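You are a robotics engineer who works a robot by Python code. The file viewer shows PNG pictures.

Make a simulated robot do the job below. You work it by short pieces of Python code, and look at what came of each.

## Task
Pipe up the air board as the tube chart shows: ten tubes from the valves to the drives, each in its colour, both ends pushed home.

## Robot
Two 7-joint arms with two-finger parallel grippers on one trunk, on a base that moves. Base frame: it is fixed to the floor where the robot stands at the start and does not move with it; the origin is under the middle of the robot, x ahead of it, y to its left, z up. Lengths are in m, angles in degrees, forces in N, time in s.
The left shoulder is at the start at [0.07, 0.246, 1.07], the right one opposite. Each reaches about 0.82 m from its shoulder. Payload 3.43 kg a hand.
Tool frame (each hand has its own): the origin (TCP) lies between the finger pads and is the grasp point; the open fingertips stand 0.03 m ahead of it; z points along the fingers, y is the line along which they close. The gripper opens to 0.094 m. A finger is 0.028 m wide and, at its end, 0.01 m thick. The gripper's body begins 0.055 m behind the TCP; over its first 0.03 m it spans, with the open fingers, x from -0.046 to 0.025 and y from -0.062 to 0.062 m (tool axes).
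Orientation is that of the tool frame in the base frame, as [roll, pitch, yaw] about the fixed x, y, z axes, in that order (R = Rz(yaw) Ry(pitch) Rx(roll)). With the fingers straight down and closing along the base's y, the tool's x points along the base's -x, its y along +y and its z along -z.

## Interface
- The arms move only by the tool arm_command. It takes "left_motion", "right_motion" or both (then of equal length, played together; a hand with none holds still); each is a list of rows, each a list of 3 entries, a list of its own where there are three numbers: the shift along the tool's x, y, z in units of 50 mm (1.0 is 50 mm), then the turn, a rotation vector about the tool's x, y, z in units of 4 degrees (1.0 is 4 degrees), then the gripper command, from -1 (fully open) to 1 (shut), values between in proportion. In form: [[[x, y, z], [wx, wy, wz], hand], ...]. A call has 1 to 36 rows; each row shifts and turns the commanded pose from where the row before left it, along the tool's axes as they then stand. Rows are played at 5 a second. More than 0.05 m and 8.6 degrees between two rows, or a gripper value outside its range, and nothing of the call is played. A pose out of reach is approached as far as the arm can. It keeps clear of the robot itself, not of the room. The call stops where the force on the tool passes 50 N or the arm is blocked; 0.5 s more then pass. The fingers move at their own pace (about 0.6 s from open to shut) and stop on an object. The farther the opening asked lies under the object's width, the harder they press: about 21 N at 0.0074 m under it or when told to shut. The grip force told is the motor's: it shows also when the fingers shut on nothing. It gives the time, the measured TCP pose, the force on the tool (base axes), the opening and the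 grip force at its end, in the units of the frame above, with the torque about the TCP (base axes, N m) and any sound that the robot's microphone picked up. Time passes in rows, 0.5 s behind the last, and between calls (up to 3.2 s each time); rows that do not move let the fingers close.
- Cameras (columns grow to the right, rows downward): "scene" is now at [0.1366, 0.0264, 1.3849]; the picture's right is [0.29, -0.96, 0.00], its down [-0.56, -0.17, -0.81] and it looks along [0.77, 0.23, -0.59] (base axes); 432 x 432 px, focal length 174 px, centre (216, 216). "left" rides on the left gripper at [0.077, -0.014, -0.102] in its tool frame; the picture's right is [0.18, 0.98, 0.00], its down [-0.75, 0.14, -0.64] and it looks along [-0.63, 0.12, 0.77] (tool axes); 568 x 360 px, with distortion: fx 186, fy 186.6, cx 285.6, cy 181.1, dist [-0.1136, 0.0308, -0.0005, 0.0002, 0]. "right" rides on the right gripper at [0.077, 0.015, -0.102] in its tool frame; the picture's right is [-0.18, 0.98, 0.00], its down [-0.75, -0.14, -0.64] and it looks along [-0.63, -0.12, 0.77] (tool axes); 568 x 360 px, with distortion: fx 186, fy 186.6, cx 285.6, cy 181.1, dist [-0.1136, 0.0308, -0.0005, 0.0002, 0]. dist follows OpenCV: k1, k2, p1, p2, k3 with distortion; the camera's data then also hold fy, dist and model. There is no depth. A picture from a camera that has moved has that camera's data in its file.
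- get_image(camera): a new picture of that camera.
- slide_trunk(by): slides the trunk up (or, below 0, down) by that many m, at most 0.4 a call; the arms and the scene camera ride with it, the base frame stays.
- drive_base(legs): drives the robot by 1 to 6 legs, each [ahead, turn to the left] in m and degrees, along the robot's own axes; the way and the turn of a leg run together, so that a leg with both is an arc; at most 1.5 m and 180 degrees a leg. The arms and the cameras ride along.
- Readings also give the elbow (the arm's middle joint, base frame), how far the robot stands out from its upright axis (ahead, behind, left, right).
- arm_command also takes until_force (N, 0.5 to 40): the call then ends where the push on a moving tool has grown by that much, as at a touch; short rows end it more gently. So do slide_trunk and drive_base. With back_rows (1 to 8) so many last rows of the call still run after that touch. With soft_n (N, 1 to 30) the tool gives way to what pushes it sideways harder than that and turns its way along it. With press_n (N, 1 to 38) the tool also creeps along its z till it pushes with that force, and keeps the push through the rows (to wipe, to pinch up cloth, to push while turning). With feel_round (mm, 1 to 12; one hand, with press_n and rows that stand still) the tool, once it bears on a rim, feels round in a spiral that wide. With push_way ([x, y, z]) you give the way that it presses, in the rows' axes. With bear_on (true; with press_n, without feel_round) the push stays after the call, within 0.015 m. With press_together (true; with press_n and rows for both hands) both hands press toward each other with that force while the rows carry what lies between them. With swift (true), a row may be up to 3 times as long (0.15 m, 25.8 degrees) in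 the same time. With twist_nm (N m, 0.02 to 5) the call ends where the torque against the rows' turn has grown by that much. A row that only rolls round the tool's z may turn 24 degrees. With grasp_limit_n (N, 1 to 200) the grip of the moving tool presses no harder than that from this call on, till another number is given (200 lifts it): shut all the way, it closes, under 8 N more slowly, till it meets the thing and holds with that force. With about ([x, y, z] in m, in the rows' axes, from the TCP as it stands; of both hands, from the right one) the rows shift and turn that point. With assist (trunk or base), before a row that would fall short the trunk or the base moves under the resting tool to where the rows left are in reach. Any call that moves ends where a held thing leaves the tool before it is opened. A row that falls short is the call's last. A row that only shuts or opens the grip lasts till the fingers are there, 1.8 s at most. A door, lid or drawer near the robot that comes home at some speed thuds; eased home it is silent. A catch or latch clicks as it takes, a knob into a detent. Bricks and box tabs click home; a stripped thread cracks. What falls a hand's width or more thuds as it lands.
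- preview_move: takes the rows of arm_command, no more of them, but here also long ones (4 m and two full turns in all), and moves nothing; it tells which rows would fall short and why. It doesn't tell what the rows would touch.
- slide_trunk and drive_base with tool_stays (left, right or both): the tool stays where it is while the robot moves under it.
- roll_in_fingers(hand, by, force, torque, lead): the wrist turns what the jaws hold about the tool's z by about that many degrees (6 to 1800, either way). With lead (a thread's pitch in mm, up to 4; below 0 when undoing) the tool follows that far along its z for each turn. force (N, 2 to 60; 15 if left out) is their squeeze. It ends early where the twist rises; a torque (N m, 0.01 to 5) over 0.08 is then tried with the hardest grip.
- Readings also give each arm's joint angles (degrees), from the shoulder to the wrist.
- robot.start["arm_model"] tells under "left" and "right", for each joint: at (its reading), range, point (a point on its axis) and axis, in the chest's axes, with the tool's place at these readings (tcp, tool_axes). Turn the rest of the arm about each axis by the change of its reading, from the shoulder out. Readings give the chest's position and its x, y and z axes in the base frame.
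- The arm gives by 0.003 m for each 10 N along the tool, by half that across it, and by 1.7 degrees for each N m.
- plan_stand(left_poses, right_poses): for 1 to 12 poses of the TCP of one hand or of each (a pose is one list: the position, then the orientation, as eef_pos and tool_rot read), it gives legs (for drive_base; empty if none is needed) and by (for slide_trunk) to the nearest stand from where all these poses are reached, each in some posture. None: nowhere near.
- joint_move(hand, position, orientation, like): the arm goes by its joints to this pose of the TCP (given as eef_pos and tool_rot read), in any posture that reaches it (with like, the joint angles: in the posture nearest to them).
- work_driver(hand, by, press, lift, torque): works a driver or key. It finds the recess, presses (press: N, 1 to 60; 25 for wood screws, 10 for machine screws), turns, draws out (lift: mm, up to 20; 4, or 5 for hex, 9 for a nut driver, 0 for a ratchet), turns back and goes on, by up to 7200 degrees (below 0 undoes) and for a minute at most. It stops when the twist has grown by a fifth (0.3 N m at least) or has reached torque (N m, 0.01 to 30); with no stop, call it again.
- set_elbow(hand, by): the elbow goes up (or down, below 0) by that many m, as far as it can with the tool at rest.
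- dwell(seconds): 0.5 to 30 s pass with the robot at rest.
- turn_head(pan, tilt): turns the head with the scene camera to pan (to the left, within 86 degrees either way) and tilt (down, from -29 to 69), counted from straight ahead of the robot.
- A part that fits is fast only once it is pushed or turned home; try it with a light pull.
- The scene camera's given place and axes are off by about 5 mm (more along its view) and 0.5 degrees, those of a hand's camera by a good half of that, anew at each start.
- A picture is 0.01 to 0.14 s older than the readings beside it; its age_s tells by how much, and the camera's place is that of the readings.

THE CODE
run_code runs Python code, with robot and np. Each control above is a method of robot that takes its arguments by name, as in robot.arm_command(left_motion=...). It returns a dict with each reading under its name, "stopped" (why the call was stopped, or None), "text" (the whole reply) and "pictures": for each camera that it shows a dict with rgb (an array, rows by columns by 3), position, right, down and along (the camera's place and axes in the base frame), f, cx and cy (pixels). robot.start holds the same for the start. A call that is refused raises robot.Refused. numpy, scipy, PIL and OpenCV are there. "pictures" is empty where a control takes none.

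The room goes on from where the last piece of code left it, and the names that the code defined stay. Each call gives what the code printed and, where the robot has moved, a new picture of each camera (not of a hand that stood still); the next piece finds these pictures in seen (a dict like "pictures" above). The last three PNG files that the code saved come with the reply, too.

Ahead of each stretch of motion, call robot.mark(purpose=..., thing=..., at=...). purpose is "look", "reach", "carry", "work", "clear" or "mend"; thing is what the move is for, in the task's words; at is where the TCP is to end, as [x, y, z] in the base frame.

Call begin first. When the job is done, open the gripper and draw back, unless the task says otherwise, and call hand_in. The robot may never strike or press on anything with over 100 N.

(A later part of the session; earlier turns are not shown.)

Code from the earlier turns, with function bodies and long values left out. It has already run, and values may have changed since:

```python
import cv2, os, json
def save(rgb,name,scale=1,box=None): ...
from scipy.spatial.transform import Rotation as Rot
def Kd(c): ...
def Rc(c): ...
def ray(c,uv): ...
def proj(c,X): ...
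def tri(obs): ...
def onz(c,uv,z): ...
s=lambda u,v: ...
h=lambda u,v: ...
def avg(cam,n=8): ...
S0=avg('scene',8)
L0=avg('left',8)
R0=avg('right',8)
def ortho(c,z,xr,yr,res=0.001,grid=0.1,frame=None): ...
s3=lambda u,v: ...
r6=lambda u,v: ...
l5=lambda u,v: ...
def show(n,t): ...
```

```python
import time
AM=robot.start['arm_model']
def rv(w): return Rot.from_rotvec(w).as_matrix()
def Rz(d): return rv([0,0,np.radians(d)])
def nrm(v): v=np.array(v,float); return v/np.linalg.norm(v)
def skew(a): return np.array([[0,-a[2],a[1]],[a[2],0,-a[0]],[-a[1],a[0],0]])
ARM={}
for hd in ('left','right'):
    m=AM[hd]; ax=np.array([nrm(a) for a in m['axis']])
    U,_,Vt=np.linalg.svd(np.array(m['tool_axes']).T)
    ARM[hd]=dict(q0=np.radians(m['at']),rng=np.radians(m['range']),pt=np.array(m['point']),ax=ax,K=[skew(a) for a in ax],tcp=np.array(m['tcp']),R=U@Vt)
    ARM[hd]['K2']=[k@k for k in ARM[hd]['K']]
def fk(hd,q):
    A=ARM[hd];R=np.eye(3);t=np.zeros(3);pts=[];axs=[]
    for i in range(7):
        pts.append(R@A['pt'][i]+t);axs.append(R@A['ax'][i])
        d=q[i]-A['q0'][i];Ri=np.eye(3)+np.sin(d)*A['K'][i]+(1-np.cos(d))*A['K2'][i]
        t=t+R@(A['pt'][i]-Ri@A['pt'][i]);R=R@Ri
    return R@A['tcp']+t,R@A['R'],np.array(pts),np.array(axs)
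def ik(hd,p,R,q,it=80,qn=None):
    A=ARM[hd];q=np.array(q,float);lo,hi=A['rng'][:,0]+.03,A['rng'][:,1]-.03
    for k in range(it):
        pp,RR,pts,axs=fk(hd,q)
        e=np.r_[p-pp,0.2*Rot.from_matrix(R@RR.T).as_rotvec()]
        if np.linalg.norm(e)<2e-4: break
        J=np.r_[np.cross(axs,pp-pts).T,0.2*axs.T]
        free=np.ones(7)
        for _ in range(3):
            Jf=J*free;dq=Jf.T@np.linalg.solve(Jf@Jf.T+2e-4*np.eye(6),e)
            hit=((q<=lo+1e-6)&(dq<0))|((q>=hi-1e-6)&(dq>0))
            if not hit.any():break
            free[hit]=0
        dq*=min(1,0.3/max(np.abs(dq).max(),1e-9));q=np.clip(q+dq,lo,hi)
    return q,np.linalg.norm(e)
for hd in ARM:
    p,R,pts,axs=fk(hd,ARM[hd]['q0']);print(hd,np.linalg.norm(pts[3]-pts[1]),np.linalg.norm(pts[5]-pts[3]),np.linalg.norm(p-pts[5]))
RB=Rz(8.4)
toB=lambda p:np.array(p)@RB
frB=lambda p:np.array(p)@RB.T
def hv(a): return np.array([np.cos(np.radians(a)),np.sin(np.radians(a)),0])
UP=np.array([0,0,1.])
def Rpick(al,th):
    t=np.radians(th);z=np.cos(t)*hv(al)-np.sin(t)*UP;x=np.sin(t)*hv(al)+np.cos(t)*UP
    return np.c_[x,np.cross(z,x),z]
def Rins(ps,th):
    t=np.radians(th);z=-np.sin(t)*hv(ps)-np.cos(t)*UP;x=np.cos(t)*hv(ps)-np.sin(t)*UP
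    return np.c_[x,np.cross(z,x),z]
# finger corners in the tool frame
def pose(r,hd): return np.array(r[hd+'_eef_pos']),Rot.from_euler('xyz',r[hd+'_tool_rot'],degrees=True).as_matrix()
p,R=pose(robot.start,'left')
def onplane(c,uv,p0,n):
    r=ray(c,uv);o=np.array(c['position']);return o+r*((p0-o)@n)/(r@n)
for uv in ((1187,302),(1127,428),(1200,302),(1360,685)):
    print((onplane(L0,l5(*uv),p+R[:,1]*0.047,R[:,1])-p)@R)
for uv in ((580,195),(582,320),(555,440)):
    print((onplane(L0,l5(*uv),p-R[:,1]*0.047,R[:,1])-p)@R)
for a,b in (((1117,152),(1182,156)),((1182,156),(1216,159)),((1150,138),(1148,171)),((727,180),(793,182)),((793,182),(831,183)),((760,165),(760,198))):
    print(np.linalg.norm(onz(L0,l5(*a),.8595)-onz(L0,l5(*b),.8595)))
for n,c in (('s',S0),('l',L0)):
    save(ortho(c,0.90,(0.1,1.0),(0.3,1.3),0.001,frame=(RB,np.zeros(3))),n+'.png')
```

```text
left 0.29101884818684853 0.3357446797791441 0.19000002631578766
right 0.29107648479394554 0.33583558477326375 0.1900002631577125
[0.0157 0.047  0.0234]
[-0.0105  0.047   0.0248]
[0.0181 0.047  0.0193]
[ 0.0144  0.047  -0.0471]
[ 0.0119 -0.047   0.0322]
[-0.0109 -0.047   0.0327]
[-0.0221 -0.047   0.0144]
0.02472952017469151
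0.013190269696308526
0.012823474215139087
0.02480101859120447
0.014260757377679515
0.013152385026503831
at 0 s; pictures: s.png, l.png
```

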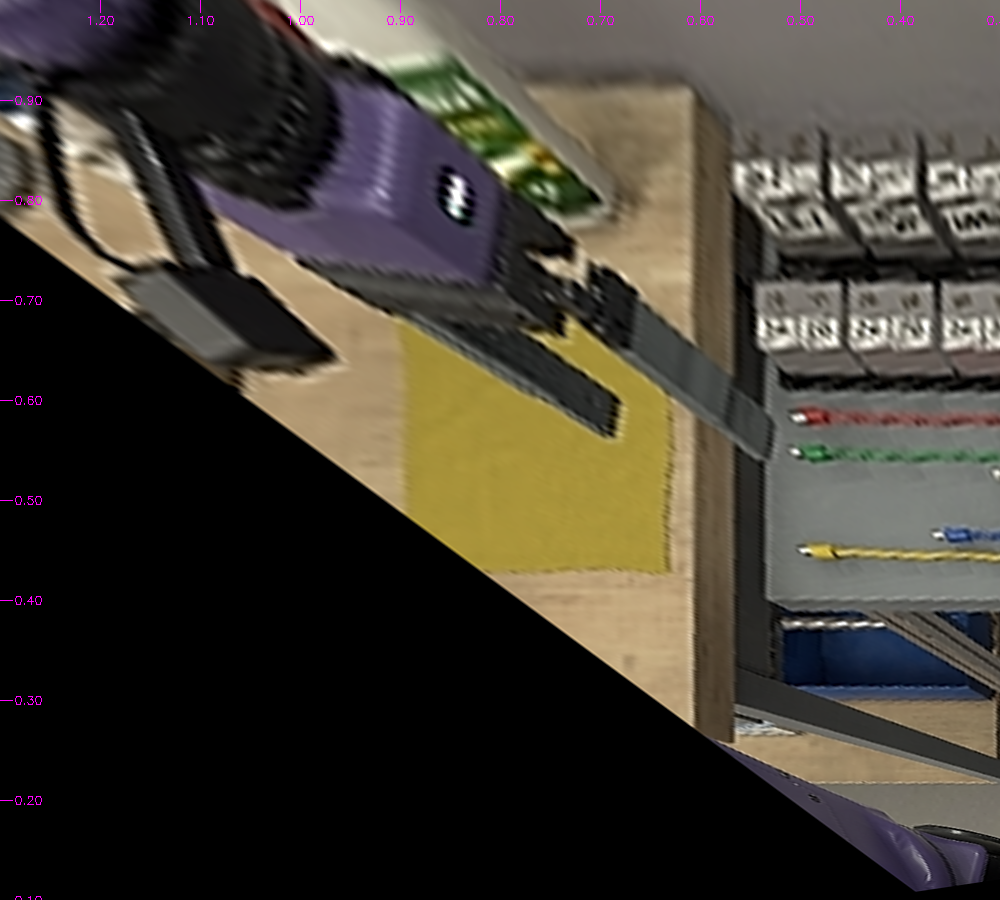

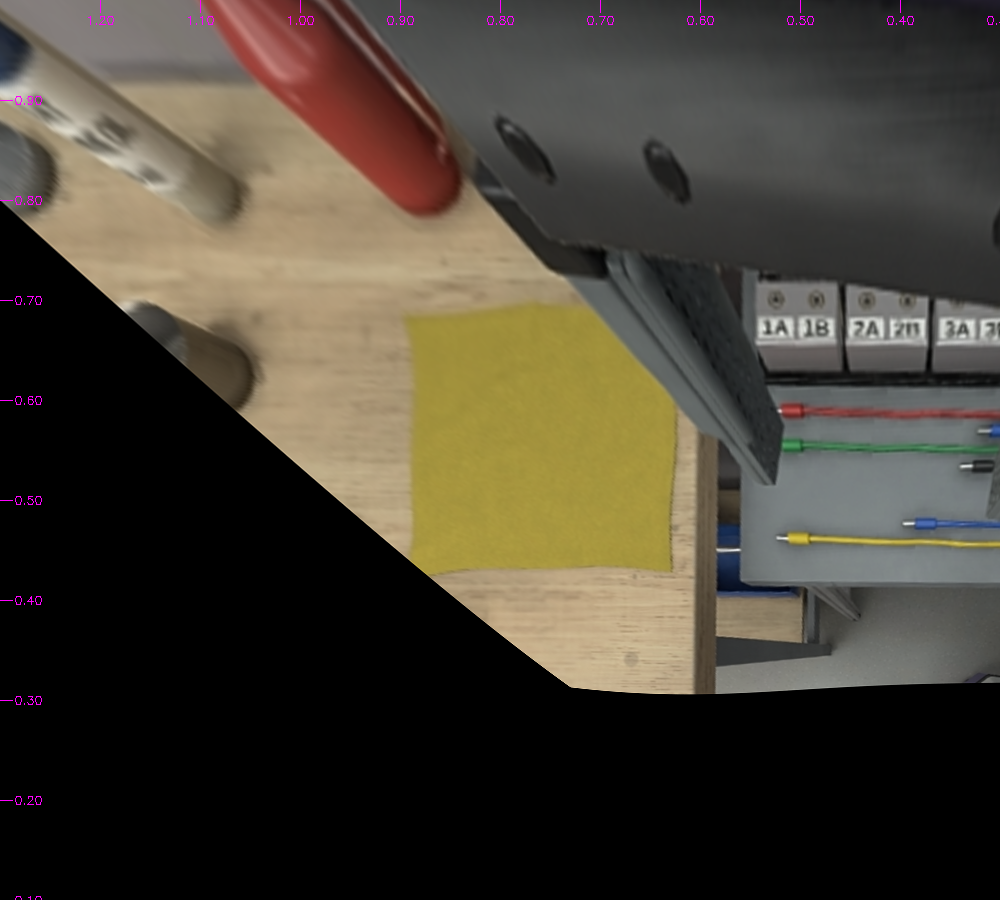

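```python
TZ=0.853
tubes={'Yn':((0.403,0.58),(0.441,0.214)),'Bn':((0.435,0.439),(0.485,0.075)),'Rn':((0.453,0.136),(0.545,-0.217)),
'Kn':((0.491,0.249),(0.539,-0.113)),'Kf':((0.509,0.383),(0.563,0.02)),'Gl':((0.501,0.603),(0.552,0.238)),'Gr':((0.559,0.131),(0.635,-0.226)),
'Bf':((0.552,0.370),(0.603,0.005)),'Rf':((0.540,0.607),(0.591,0.244)),'Yf':((0.617,0.125),(0.668,-0.234))}
for k,(a,b) in tubes.items(): print(k,toB([*a,0])[:2],toB([*b,0])[:2],round(np.hypot(a[0]-b[0],a[1]-b[1]),3))
def follow(hd,q,poses,chest,n=10):
    # poses in board frame, chest=(u,v,z,heading)
    Rh=Rz(chest[3]);c=np.array(chest[:3]);out=[]
    p0,R0_,_,_=fk(hd,q)
    for p,R in poses:
        p1=(p-c)@Rh;R1=Rh.T@R;w=Rot.from_matrix(R0_.T@R1).as_rotvec();worst=0
        for i in range(1,n+1):
            q,e=ik(hd,p0+(p1-p0)*i/n,R0_@rv(w*i/n),q);worst=max(worst,e)
        out.append((q.copy(),e,worst,fk(hd,q)[2][3]@Rh.T+c));p0,R0_=p1,R1
    return out
VP=[np.array([0.7135,0.527-0.0935*(i//2)-0.042*(i%2),0.89]) for i in range(10)]
DP=[np.array([0.84,0.527-0.0935*(i//2)-0.042*(i%2),0.917]) for i in range(10)]
rng=np.random.default_rng(0)
def fam(hd,p,R,chest,N=60):
    Rh=Rz(chest[3]);c=np.array(chest[:3]);res=[]
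    for i in range(N):
        q=rng.uniform(*ARM[hd]['rng'].T);q,e=ik(hd,(p-c)@Rh,Rh.T@R,q,150)
        if e<1e-3: res.append((np.degrees(q).round(),(fk(hd,q)[2][3]@Rh.T+c).round(2)))
    res.sort(key=lambda t:(np.sign(t[0][5]),t[1][2]));return res
ch=(0.2,0.2,1.12,0)
for nm,hd,p,R in (('pick mid','right',np.array([0.56,0.29,0.88]),Rpick(90,40)),('pick right','right',np.array([0.56,0.03,0.88]),Rpick(90,40)),('valve','right',VP[4]+[-.02,0,.03],Rins(190,40)),('drive','left',DP[6]+[0,0.015,.03],Rins(110,35))):
    print(nm)
    f=fam(hd,p,R,ch)
    for t in f[::max(1,len(f)//12)]: print('  ',*t)
```

```text
Yn [0.4834 0.5149] [0.4675 0.1473] 0.368
Bn [0.4945 0.3707] [0.4908 0.0033] 0.367
Rn [0.468  0.0684] [ 0.5075 -0.2943] 0.365
Kn [0.5221 0.1746] [ 0.5167 -0.1905] 0.365
Kf [0.5595 0.3045] [ 0.5599 -0.0625] 0.367
Gl [0.5837 0.5233] [0.5808 0.1548] 0.369
Gr [0.5721 0.0479] [ 0.5952 -0.3163] 0.365
Bf [0.6001 0.2854] [ 0.5973 -0.0831] 0.369
Rf [0.6229 0.5216] [0.6203 0.155 ] 0.367
Yf [0.6286 0.0335] [ 0.6267 -0.3291] 0.363
pick mid
   [ 100.   27.   60.  120.  -96.  -16. -170.] [ 0.54 -0.16  1.15]
   [ 113.   19.   49.  120. -128.   -2. -136.] [ 0.54 -0.12  1.21]
   [ 113.   18.   48.  120. -162.   -1. -101.] [ 0.54 -0.11  1.21]
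   [114.  17.  47. 120. 155.  -1. -57.] [ 0.54 -0.11  1.22]
   [133.  -6.  32. 120. 110. -31.  22.] [ 0.5 -0.   1.3]
   [142. -21.  26. 120. 121. -49.  34.] [0.45 0.07 1.31]
   [141. -20.  27. 120. 119. -47.  33.] [0.46 0.06 1.31]
   [ 29.  23. 126. 120.  37.  80. -46.] [ 0.42 -0.14  0.89]
   [ 50.  32. 107. 120.  52.  60. -30.] [ 0.47 -0.18  0.96]
   [ 71.  35.  87. 120.  63.  42. -17.] [ 0.51 -0.19  1.04]
   [109.  21.  52. 120.  74.   6.  16.] [ 0.54 -0.13  1.2 ]
   [112.  19.  49. 120.  62.   2.  32.] [ 0.54 -0.12  1.21]
   [114.  17.  47. 120. -39.   2. 135.] [ 0.54 -0.11  1.22]
   [117.  15.  45. 120. -73.   4. 170.] [ 0.53 -0.1   1.23]
   [116.  15.  45. 120. -73.   4. 170.] [ 0.53 -0.1   1.23]
   [117.  15.  45. 120. -73.   4. 170.] [ 0.53 -0.1   1.23]
pick right
   [ 15.  81. 145. 130. -49. -59. 131.] [ 0.31 -0.33  1.07]
   [ 15.  81. 145. 130. -50. -59. 131.] [ 0.31 -0.33  1.07]
   [ 48.  84. 111. 130. -46. -54. 127.] [ 0.32 -0.33  1.09]
   [120.  81.  36. 130. -38. -46. 118.] [ 0.34 -0.33  1.13]
   [144.  61.   7. 130.  -7. -34.  87.] [ 0.38 -0.3   1.22]
   [133. -21. -22. 130. 117. -96.  36.] [0.49 0.05 1.29]
   [133. -21. -22. 130. 117. -96.  36.] [0.49 0.05 1.29]
   [145.  32.  -4. 130.  54. -42.  40.] [ 0.44 -0.2   1.3 ]
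   [ 15.  81. 145. 130.  99.  59. -80.] [ 0.31 -0.33  1.07]
   [ 65.  85.  93. 130. 108.  52. -82.] [ 0.32 -0.33  1.1 ]
   [ -64.   98. -139.  130.  116.   47.  -85.] [ 0.33 -0.33  1.13]
   [ 143.   65.    8.  130.  149.   35. -105.] [ 0.37 -0.31  1.2 ]
   [ 133.  -21.  -22.  130. -120.   96.  158.] [0.49 0.05 1.29]
   [ 144.   24.   -6.  130. -139.   48. -170.] [ 0.45 -0.17  1.32]
valve
   [  40.  -12.  123.   92. -142. -120.   90.] [0.46 0.04 0.92]
   [  49.   -7.  115.   92. -131. -119.   99.] [0.49 0.02 0.94]
   [  53.   -5.  112.   92. -128. -118.  102.] [0.5  0.01 0.96]
   [  53.   -5.  112.   92. -127. -118.  102.] [0.51 0.01 0.96]
   [  59.   -3.  107.   92. -122. -116.  106.] [ 0.52 -0.    0.98]
   [  68.   -1.  100.   92. -116. -111.  111.] [ 0.54 -0.01  1.01]
   [  69.   -1.   99.   92. -114. -110.  112.] [ 0.54 -0.01  1.02]
   [110.  -7.  65.  92. -93. -74. 121.] [0.54 0.02 1.21]
   [132. -21.  48.  92. -80. -48. 119.] [0.48 0.08 1.28]
   [  41.  -11.  122.   92.  -42.  120. -170.] [0.47 0.04 0.92]
   [  58.   -4.  108.   92.  -20.  116. -152.] [ 0.52 -0.    0.98]
   [  74.   -0.   95.   92.    0.  107. -135.] [ 0.55 -0.02  1.04]
   [  78.   -0.   91.   92.    6.  104. -130.] [ 0.55 -0.02  1.06]
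   [  83.   -0.   87.   92.   12.  100. -125.] [ 0.56 -0.02  1.08]
   [  88.   -1.   83.   92.   18.   96. -121.] [ 0.56 -0.01  1.11]
   [114.  -9.  62.  92.  50.  70. -98.] [0.53 0.02 1.22]
   [119. -12.  58.  92.  57.  64. -94.] [0.52 0.04 1.24]
   [119. -12.  58.  92.  57.  64. -94.] [0.52 0.04 1.24]
   [132. -21.  48.  92.  75.  48. -86.] [0.48 0.08 1.28]
   [132. -21.  48.  92.  75.  48. -86.] [0.48 0.08 1.28]
   [132. -21.  48.  92.  75.  48. -86.] [0.48 0.08 1.28]
   [132. -21.  48.  92.  75.  48. -86.] [0.48 0.08 1.28]
drive
   [  57.   15.  145.   72.  -84. -104.   -3.] [0.52 0.5  0.99]
   [102.  28.  69.  72. -38. -57. -24.] [0.54 0.56 1.16]
   [124.   7.  23.  72.  26. -46. -63.] [0.52 0.47 1.26]
   [ 57.  15. 144.  72.  31. 104. 112.] [0.52 0.51 0.99]
   [ 66.  24. 125.  72.  53.  90. 121.] [0.53 0.54 1.03]
   [ 72.  27. 116.  72.  63.  84. 124.] [0.53 0.55 1.05]
   [ 81.  30. 101.  72.  78.  74. 127.] [0.53 0.56 1.09]
   [102.  28.  67.  72. 113.  56. 125.] [0.54 0.56 1.17]
   [116.  19.  43.  72. 148.  47. 112.] [0.53 0.52 1.22]
   [ 127.  -21.  -13.   72. -129.   66.   63.] [0.51 0.35 1.26]
   [ 127.  -18.   -8.   72. -133.   63.   65.] [0.51 0.36 1.26]
   [ 126.   -0.   14.   72. -162.   49.   83.] [0.52 0.44 1.27]
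at 0 s; pictures: none, as the robot has not moved
```

```python
robot.mark(purpose="look",thing="the way to the air board",at=list(robot.start['left_eef_pos']))
r=robot.turn_head(pan=70,tilt=36)
print(r['text'])
S1=avg('scene',3);save(S1['rgb'],'s.png',2.5)
```

```text
clock: 1.6
left_eef_pos: [0.3652, 0.4693, 1.0903]
left_tool_rot: [-180.0, 0.0, 180.0]
left_force: [0.3, -0.6, 0.4]
left_wrist_torque: [0.0, 0.0, 0.04]
left_gripper_width: 0.094
left_finger_force: 0.0
left_joint angles: [169.6, -7.3, -45.3, 105.4, 38.3, -86.5, -23.1]
left_elbow: [0.1448, 0.2295, 1.3515]
right_eef_pos: [0.3556, 0.0433, 1.1549]
right_tool_rot: [-180.0, 0.0, 180.0]
right_force: [0.3, -0.4, -0.3]
right_wrist_torque: [0.02, -0.01, -0.02]
right_gripper_width: 0.0939
right_finger_force: 0.0
right_joint angles: [142.3, 11.0, 80.9, 88.1, 102.3, 115.9, -143.8]
right_elbow: [0.2485, -0.2743, 1.2959]
trunk travel left (down, up): [-0.65, 0.19]
robot x, y, heading: [-0.0002, -0.0029, -0.1]
stands out: [0.42, 0.272, 0.533, 0.336]
chest position: [-0.0004, 0.0001, 1.0698]
chest axes: [[1.0, 0.0, -0.0001], [0.0, 1.0, -0.0001], [0.0001, 0.0001, 1.0]]
head pan, tilt: [69.9, 35.9]
at 2 s; pictures: scene, s.png
```

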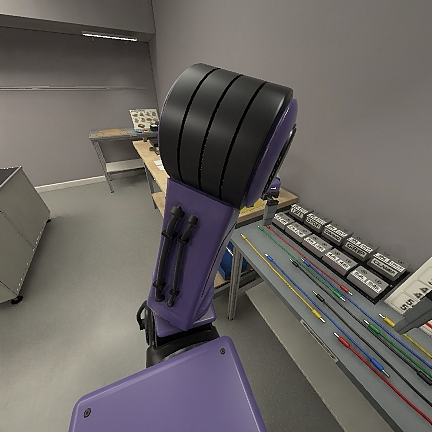

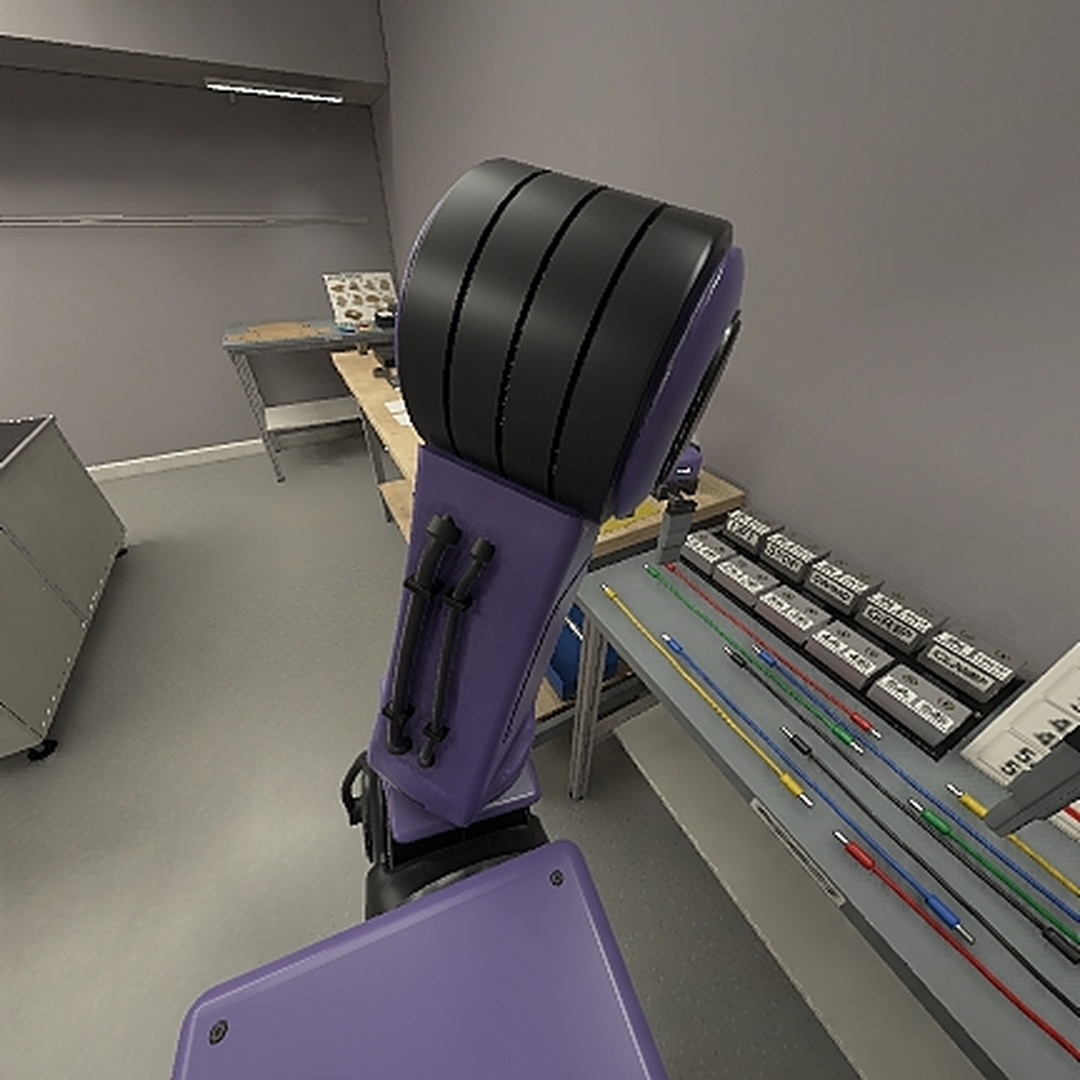

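```python
tgt=frB([0.19,0.24,0]);d=tgt[:2]-[0,-0.003];hdg=np.degrees(np.arctan2(d[1],d[0]))
robot.mark(purpose="reach",thing="the air board",at=list(frB([0.546,0.283,1.235])))
r=robot.turn_head(pan=0,tilt=42)
r=robot.drive_base(legs=[[0,hdg+0.1],[float(np.linalg.norm(d)),0],[0,8.4-hdg]])
print(r['stopped'],r['robot x, y, heading'])
if r['stopped'] is None:
    r=robot.slide_trunk(by=0.08)
print(r['text'])
```

```text
None [0.1522, 0.2687, 9.5]
clock: 12.3
left_eef_pos: [0.4366, 0.7926, 1.1694]
left_tool_rot: [-180.0, 0.0, -170.6]
left_force: [0.1, 0.5, -1.0]
left_wrist_torque: [0.0, -0.01, -0.02]
left_gripper_width: 0.094
left_finger_force: 0.0
left_joint angles: [169.8, -7.4, -45.1, 105.3, 38.3, -86.9, -22.8]
left_elbow: [0.2511, 0.5194, 1.4279]
right_eef_pos: [0.4964, 0.3688, 1.2341]
right_tool_rot: [179.9, 0.0, -170.5]
right_force: [0.1, 0.1, 0.8]
right_wrist_torque: [0.0, 0.01, 0.0]
right_gripper_width: 0.0939
right_finger_force: 0.1
right_joint angles: [142.4, 11.1, 80.9, 87.9, 102.2, 116.2, -144.1]
right_elbow: [0.44, 0.0383, 1.3729]
trunk travel left (down, up): [-0.73, 0.11]
robot x, y, heading: [0.1522, 0.2687, 9.5]
stands out: [0.421, 0.272, 0.532, 0.336]
chest position: [0.1519, 0.2694, 1.1475]
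chest axes: [[0.9866, 0.1634, -0.0005], [-0.1634, 0.9866, -0.0002], [0.0004, 0.0003, 1.0]]
head pan, tilt: [0.1, 42.0]
at 12 s; pictures: scene, right, left
```

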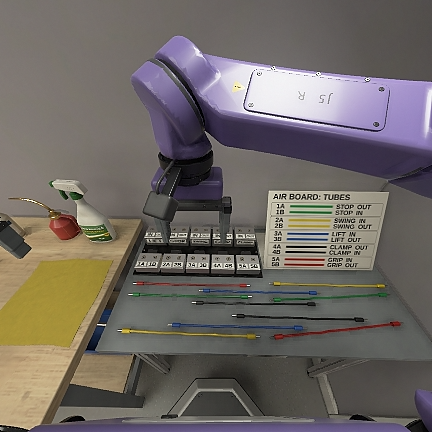

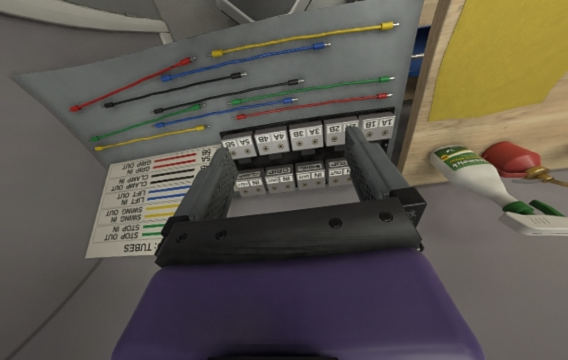

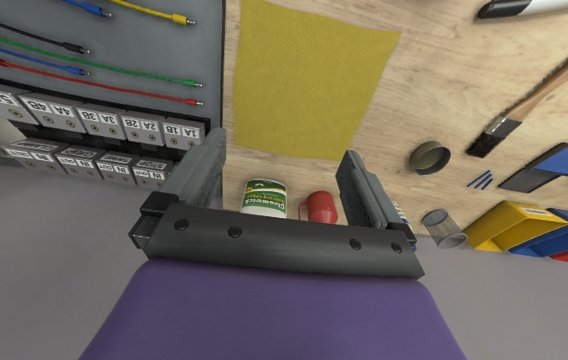

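```python
cur=r
S2=avg('scene',8);L2=avg('left',8);R2=avg('right',8)
save(S2['rgb'],'s.png',5,(120,175,410,350))
FB=(RB,np.zeros(3))
a=ortho(R2,0.89,(0.62,0.92),(0.03,0.62),0.0005,0.05,FB);b=ortho(L2,0.89,(0.62,0.92),(0.03,0.62),0.0005,0.05,FB)
save(np.r_[a,b],'r.png')
save(ortho(R2,0.8595,(0.40,0.75),(-0.42,0.62),0.0007,0.05,FB),'l.png')
```

```text
at 12 s; pictures: s.png, r.png, l.png
```

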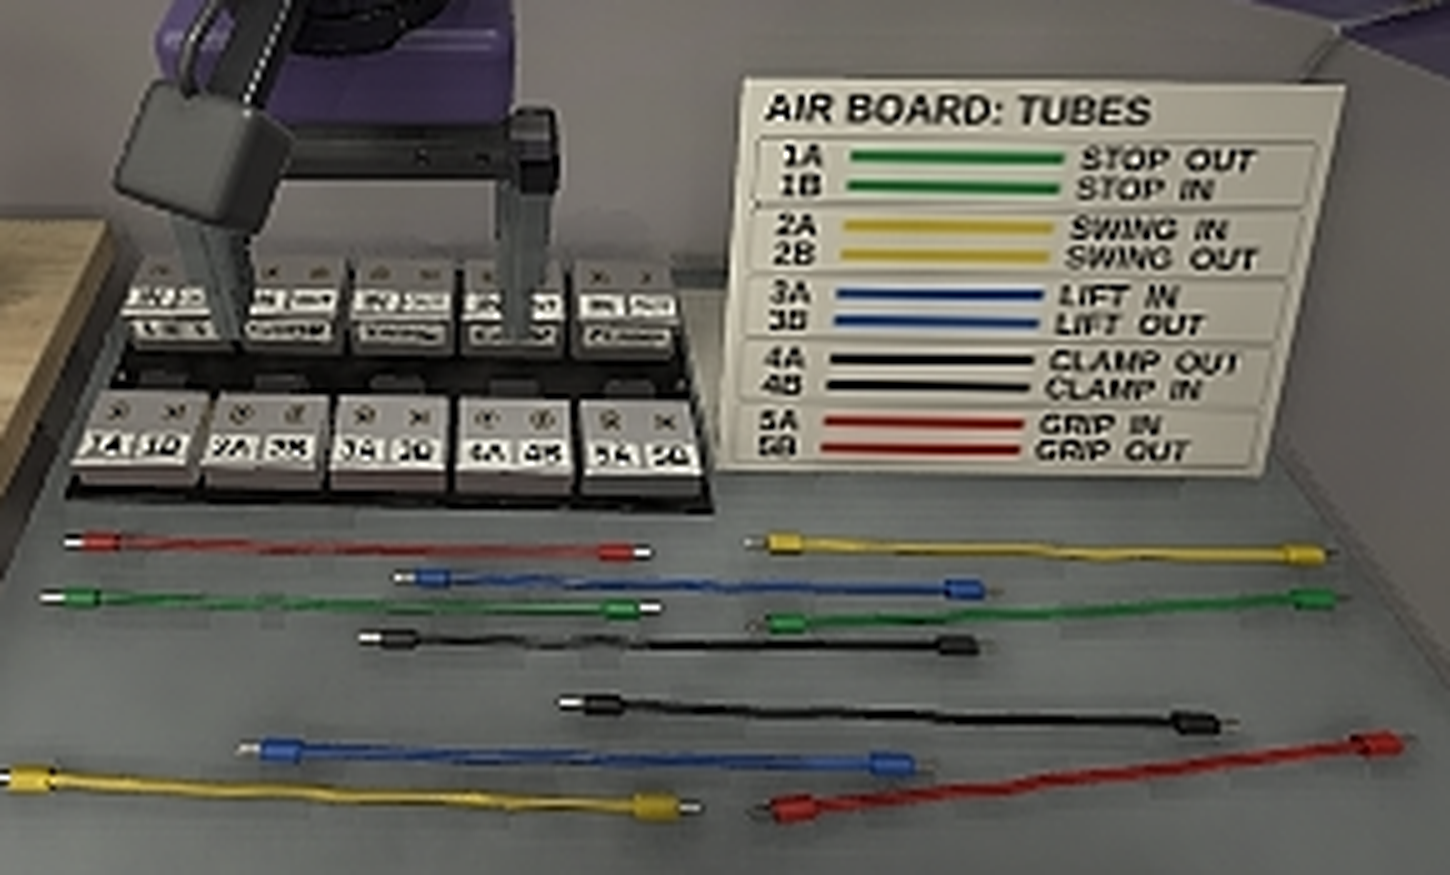

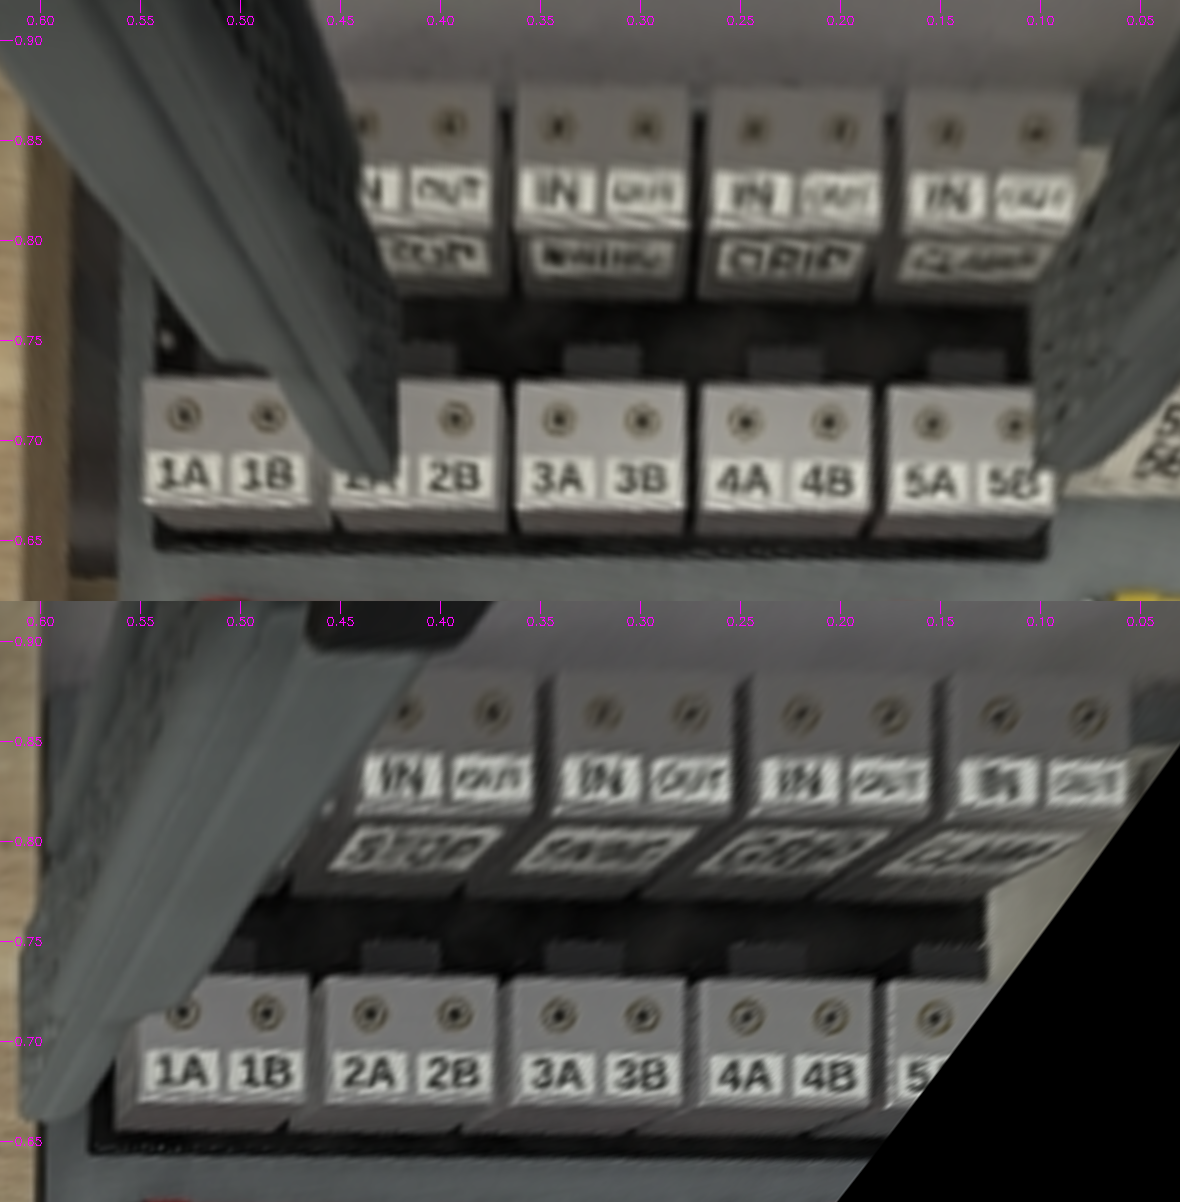

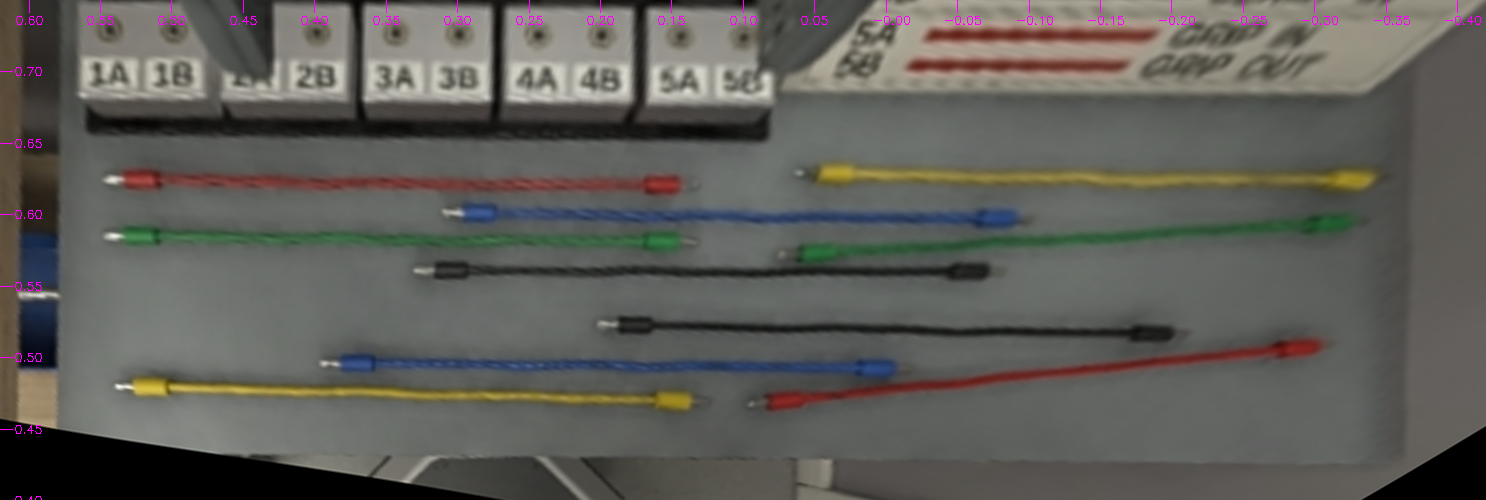

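```python
def chest(r):
    U,_,Vt=np.linalg.svd(np.array(r['chest axes']).T);return np.array(r['chest position']),U@Vt
def fkpose(r,hd):
    c,Rch=chest(r);p,R,_,_=fk(hd,np.radians(r[hd+'_joint angles']));return c+Rch@p,Rch@R
for rr,cams in ((robot.start,(L0,R0)),(cur,(L2,R2))):
    for hd,c in zip(('left','right'),cams):
        p,R=pose(rr,hd);pf,Rf=fkpose(rr,hd)
        print(hd,'cam in tool',(c['position']-p)@R,(c['position']-pf)@Rf,'fk-read',pf-p,np.degrees(Rot.from_matrix(R.T@Rf).as_rotvec()),'camrot',np.degrees(Rot.from_matrix(R.T@Rc(c)).as_rotvec()))
print(repr(cur['left_eef_pos']),cur['left_joint angles'],cur['left_tool_rot'])
for i in range(3):
    c=robot.get_image(camera='left')['pictures']['left'];print(c['position'],c['along'])
print(seen['left']['position'])
```

```text
left cam in tool [ 0.0779 -0.0126 -0.1002] [ 0.0782 -0.0142 -0.1006] fk-read [ 0.0003  0.0016 -0.0004] [ 0.0077 -0.0158 -0.0286] camrot [-33.1913 -27.5737  75.9809]
right cam in tool [ 0.0775  0.0124 -0.1027] [ 0.077   0.0132 -0.1022] fk-read [-0.0004 -0.0007  0.0006] [-0.0182 -0.061  -0.0413] camrot [-29.1062 -34.7983  96.1029]
left cam in tool [ 0.0782 -0.0136 -0.1008] [ 0.0779 -0.0136 -0.101 ] fk-read [-0.0003 -0.0002 -0.0003] [0.018  0.0803 0.1021] camrot [-33.2406 -27.58    75.9647]
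right cam in tool [ 0.0798  0.0128 -0.102 ] [ 0.0798  0.0128 -0.1014] fk-read [ 0.0001 -0.0002  0.0006] [ 0.036  -0.0572  0.0994] camrot [-28.9437 -35.0291  96.1918]
[0.4366, 0.7926, 1.1694] [169.8, -7.4, -45.1, 105.3, 38.3, -86.9, -22.8] [-180.0, 0.0, -170.6]
[0.3617 0.7664 1.2702] [ 0.6031  0.2196 -0.7668]
[0.3617 0.7664 1.2702] [ 0.6031  0.2196 -0.7668]
[0.3617 0.7664 1.2702] [ 0.6031  0.2196 -0.7668]
[0.3617 0.7664 1.2702]
at 12 s; pictures: none, as the robot has not moved
```

```python
from scipy.spatial.transform import Slerp, RotationSpline
from scipy.interpolate import PchipInterpolator, CubicSpline
def logR(R): return Rot.from_matrix(R).as_rotvec()
def best(r,hd):
    # TCP pose in the board frame (mean of the reading and the joint model)
    p,R=pose(r,hd);pf,Rf=fkpose(r,hd)
    return toB((p+pf)/2),RB.T@R@rv(0.5*logR(R.T@Rf))
G=lambda w:float(np.clip(1-2*w/0.094,-1,1))
grip={'left':-1.0,'right':-1.0}
def dense(hd,wps,start=None,M=200):
    p0,R0_=start if start is not None else best(cur,hd)
    ps=[p0]+[np.array(w[0],float) for w in wps];Rs=[R0_]+[w[1] for w in wps]
    gs=[grip[hd]]
    for w in wps: gs.append(w[2] if len(w)>2 and w[2] is not None else gs[-1])
    t=[0]
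    for i in range(1,len(ps)):
        t.append(t[-1]+max(np.hypot(np.linalg.norm(ps[i]-ps[i-1])/0.045,np.degrees(np.linalg.norm(logR(Rs[i-1].T@Rs[i])))/8),0.05))
    t=np.array(t)/t[-1];s=np.linspace(0,1,M)
    Pp=PchipInterpolator(t,np.array(ps))(s) if len(t)>2 else ps[0]+np.outer(s,ps[1]-ps[0])
    return s,Pp,Slerp(t,Rot.from_matrix(Rs))(s),np.interp(s,t,gs)
def cost(D,vm,wm):
    s,Pp,RR,g=D
    dp=np.linalg.norm(np.diff(Pp,axis=0),axis=1)/vm;dw=np.degrees((RR[:-1].inv()*RR[1:]).magnitude())/wm
    return np.r_[0,np.cumsum(np.maximum(np.maximum(dp,dw),1e-7))]
def profile(n):
    w=np.ones(n)
    if n>=3: w[0]=0.6;w[-1]=0.4
    if n>=6: w[0]=0.5;w[-2]=0.7;w[-1]=0.3
    return np.r_[0,np.cumsum(w)]/w.sum()
def sample(D,c,n):
    s,Pp,RR,g=D;ss=np.clip(np.interp(profile(n)*c[-1],c,s),0,1)
    return np.array([np.interp(ss,s,Pp[:,k]) for k in range(3)]).T,Slerp(s,RR)(ss).as_matrix(),np.interp(ss,s,g)
def torows(Pp,RR,g):
    return [[[float(x) for x in (Pp[i+1]-Pp[i])@RR[i]/0.05],[float(x) for x in np.degrees(logR(RR[i].T@RR[i+1]))/4],float(g[i+1])] for i in range(len(Pp)-1)]
def plan(left=None,right=None,vm=0.04,wm=8.0,nmin=1,starts={}):
    Ds={hd:dense(hd,w,starts.get(hd)) for hd,w in (('left',left),('right',right)) if w}
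    cs={hd:cost(D,vm,wm) for hd,D in Ds.items()}
    n=nmin
    while max(c[-1] for c in cs.values())*np.diff(profile(n)).max()>1: n+=1
    return {hd:sample(Ds[hd],cs[hd],n) for hd in Ds}
def rows(pl): return {hd+'_motion':torows(*pl[hd]) for hd in pl}
def brief(r):
    print('stopped:',r['stopped'],'| t',r['clock'])
    for hd in ('left','right'):
        p,R=best(r,hd)
        print(' ',hd,p,'z',R[:,2].round(2),'F',toB(r[hd+'_force']).round(1),'w',r[hd+'_gripper_width'],r[hd+'_finger_force'],'q',np.round(r[hd+'_joint angles']).astype(int),'elb',toB(r[hd+'_elbow']).round(2))
    known=('clock','left_','right_','trunk travel','robot x','stands out','chest','head pan')
    for l in r['text'].split('\n'):
        if not l.startswith(known): print('  >>',l)
def run(rw,quiet=False,**kw):
    global cur
    n=len(next(iter(rw.values())));k=0;parts=int(np.ceil(n/36));m=int(np.ceil(n/parts))
    while k<n:
        r=robot.arm_command(**{a:b[k:k+m] for a,b in rw.items()},**kw);cur=r
        for a,b in rw.items(): grip[a[:-7]]=b[k:k+m][-1][2]
        k+=m
        if r['stopped']: break
    if not quiet: brief(r)
    return r
def prev(rw):
    n=len(next(iter(rw.values())))
    r=robot.preview_move(**{a:b[:36] for a,b in rw.items()});print(n,'rows;',r['text']);return r
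def mark(purpose,thing,p): robot.mark(purpose=purpose,thing=thing,at=[float(x) for x in frB(p)])
TH=35
def pickpose(c,al,th=TH,a1=-0.007,h1=0.001):
    R=Rpick(al,th);C1=np.array([c[0],c[1],TZ+h1])+a1*hv(al)
    return C1-R@np.array([-0.014,0,0.030]),R
pg,Rg=pickpose((0.522,0.175),89.5)
pl=plan(right=[(pg+[0,-0.01,0.07],Rg,G(0.03))],left=[(np.array([0.56,0.44,1.02]),Rins(110,35),G(0.05))])
r=prev(rows(pl));print(r.keys())
```

```text
15 rows; left hand would fall short: row 5, 6, 7, 8, 9, 10, 11 (row 5: the arm would meet the robot's body; short by 0.013 m and 3.0 degrees; another posture of the arm reaches the last pose; with assist the robot looks for a place from which the rows are in reach)
dict_keys(['stopped', 'text', 'left hand would fall short', 'pictures'])
at 12 s; pictures: scene
```

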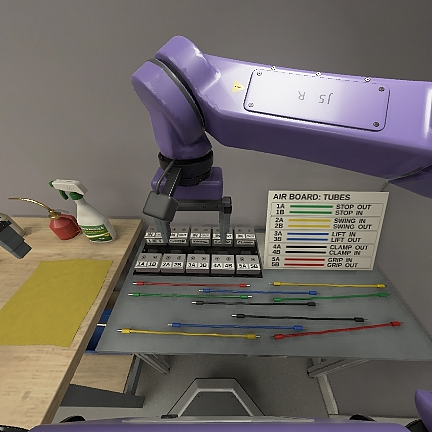

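```python
for wl in ([(np.array([0.60,0.48,1.05]),Rins(110,35),G(0.05))],
           [(np.array([0.62,0.50,1.05]),Rins(120,35),G(0.05))],
           [(np.array([0.62,0.66,1.12]),Rins(150,25),None),(np.array([0.60,0.48,1.03]),Rins(110,35),G(0.05))],
           [(np.array([0.62,0.60,1.15]),Rins(170,25),None),(np.array([0.60,0.46,1.03]),Rins(115,35),G(0.05))]):
    pl=plan(right=[(pg+[0,-0.01,0.07],Rg,G(0.03))],left=wl)
    r=prev(rows(pl))
```

```text
15 rows; every row is in reach
15 rows; every row is in reach
15 rows; every row is in reach
15 rows; left hand would fall short: row 4, 5, 6, 7, 8, 9 (row 4: the arm would meet the robot's body; short by 0.016 m and 3.0 degrees; another posture of the arm reaches the last pose; with assist the robot looks for a place from which the rows are in reach)
at 12 s; pictures: scene
```

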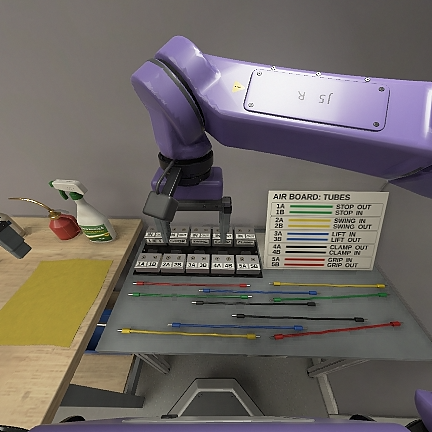

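```python
LW=(np.array([0.60,0.48,1.05]),Rins(110,35))
pl=plan(right=[(pg+[0,-0.01,0.06],Rg,G(0.026))],left=[(*LW,G(0.05))])
mark("reach","black tube (4A to CLAMP OUT)",pg)
r=run(rows(pl))
SNAP={}
def snap(name,cams=('left','right','scene'),n=4):
    out={}
    for cm in cams:
        c=avg(cm,n)
        c['raw_pos']=np.array(c['position']);c['raw_R']=Rc(c)
        if cm!='scene':
            c['tcp'],c['Rt']=best(cur,cm)
        c['name']=cm;out[cm]=c
    SNAP[name]=out;return out
sn=snap('a1')
save(sn['right']['rgb'],'r.png',2.5);save(sn['left']['rgb'],'l.png',2.5)
```

```text
stopped: None | t 16.3
  left [0.5998 0.479  1.0494] z [ 0.19 -0.54 -0.82] F [0.5 0.7 0.2] w 0.0507 0.1 q [ 167  -12  -20  129   81  -72 -109] elb [0.35 0.45 1.42]
  right [0.5213 0.1404 0.9444] z [ 0.01  0.82 -0.58] F [-0.  -0.2 -0.1] w 0.0263 0.2 q [ 98  81  60 140 110  38 -68] elb [ 0.34 -0.28  1.15]
  >> left joints allow a turn about the tool's z of: [60.0, -280.0]
  >> right joints allow a turn about the tool's z of: [270.0, -100.0]
at 16 s; pictures: scene, right, left, r.png, l.png
```

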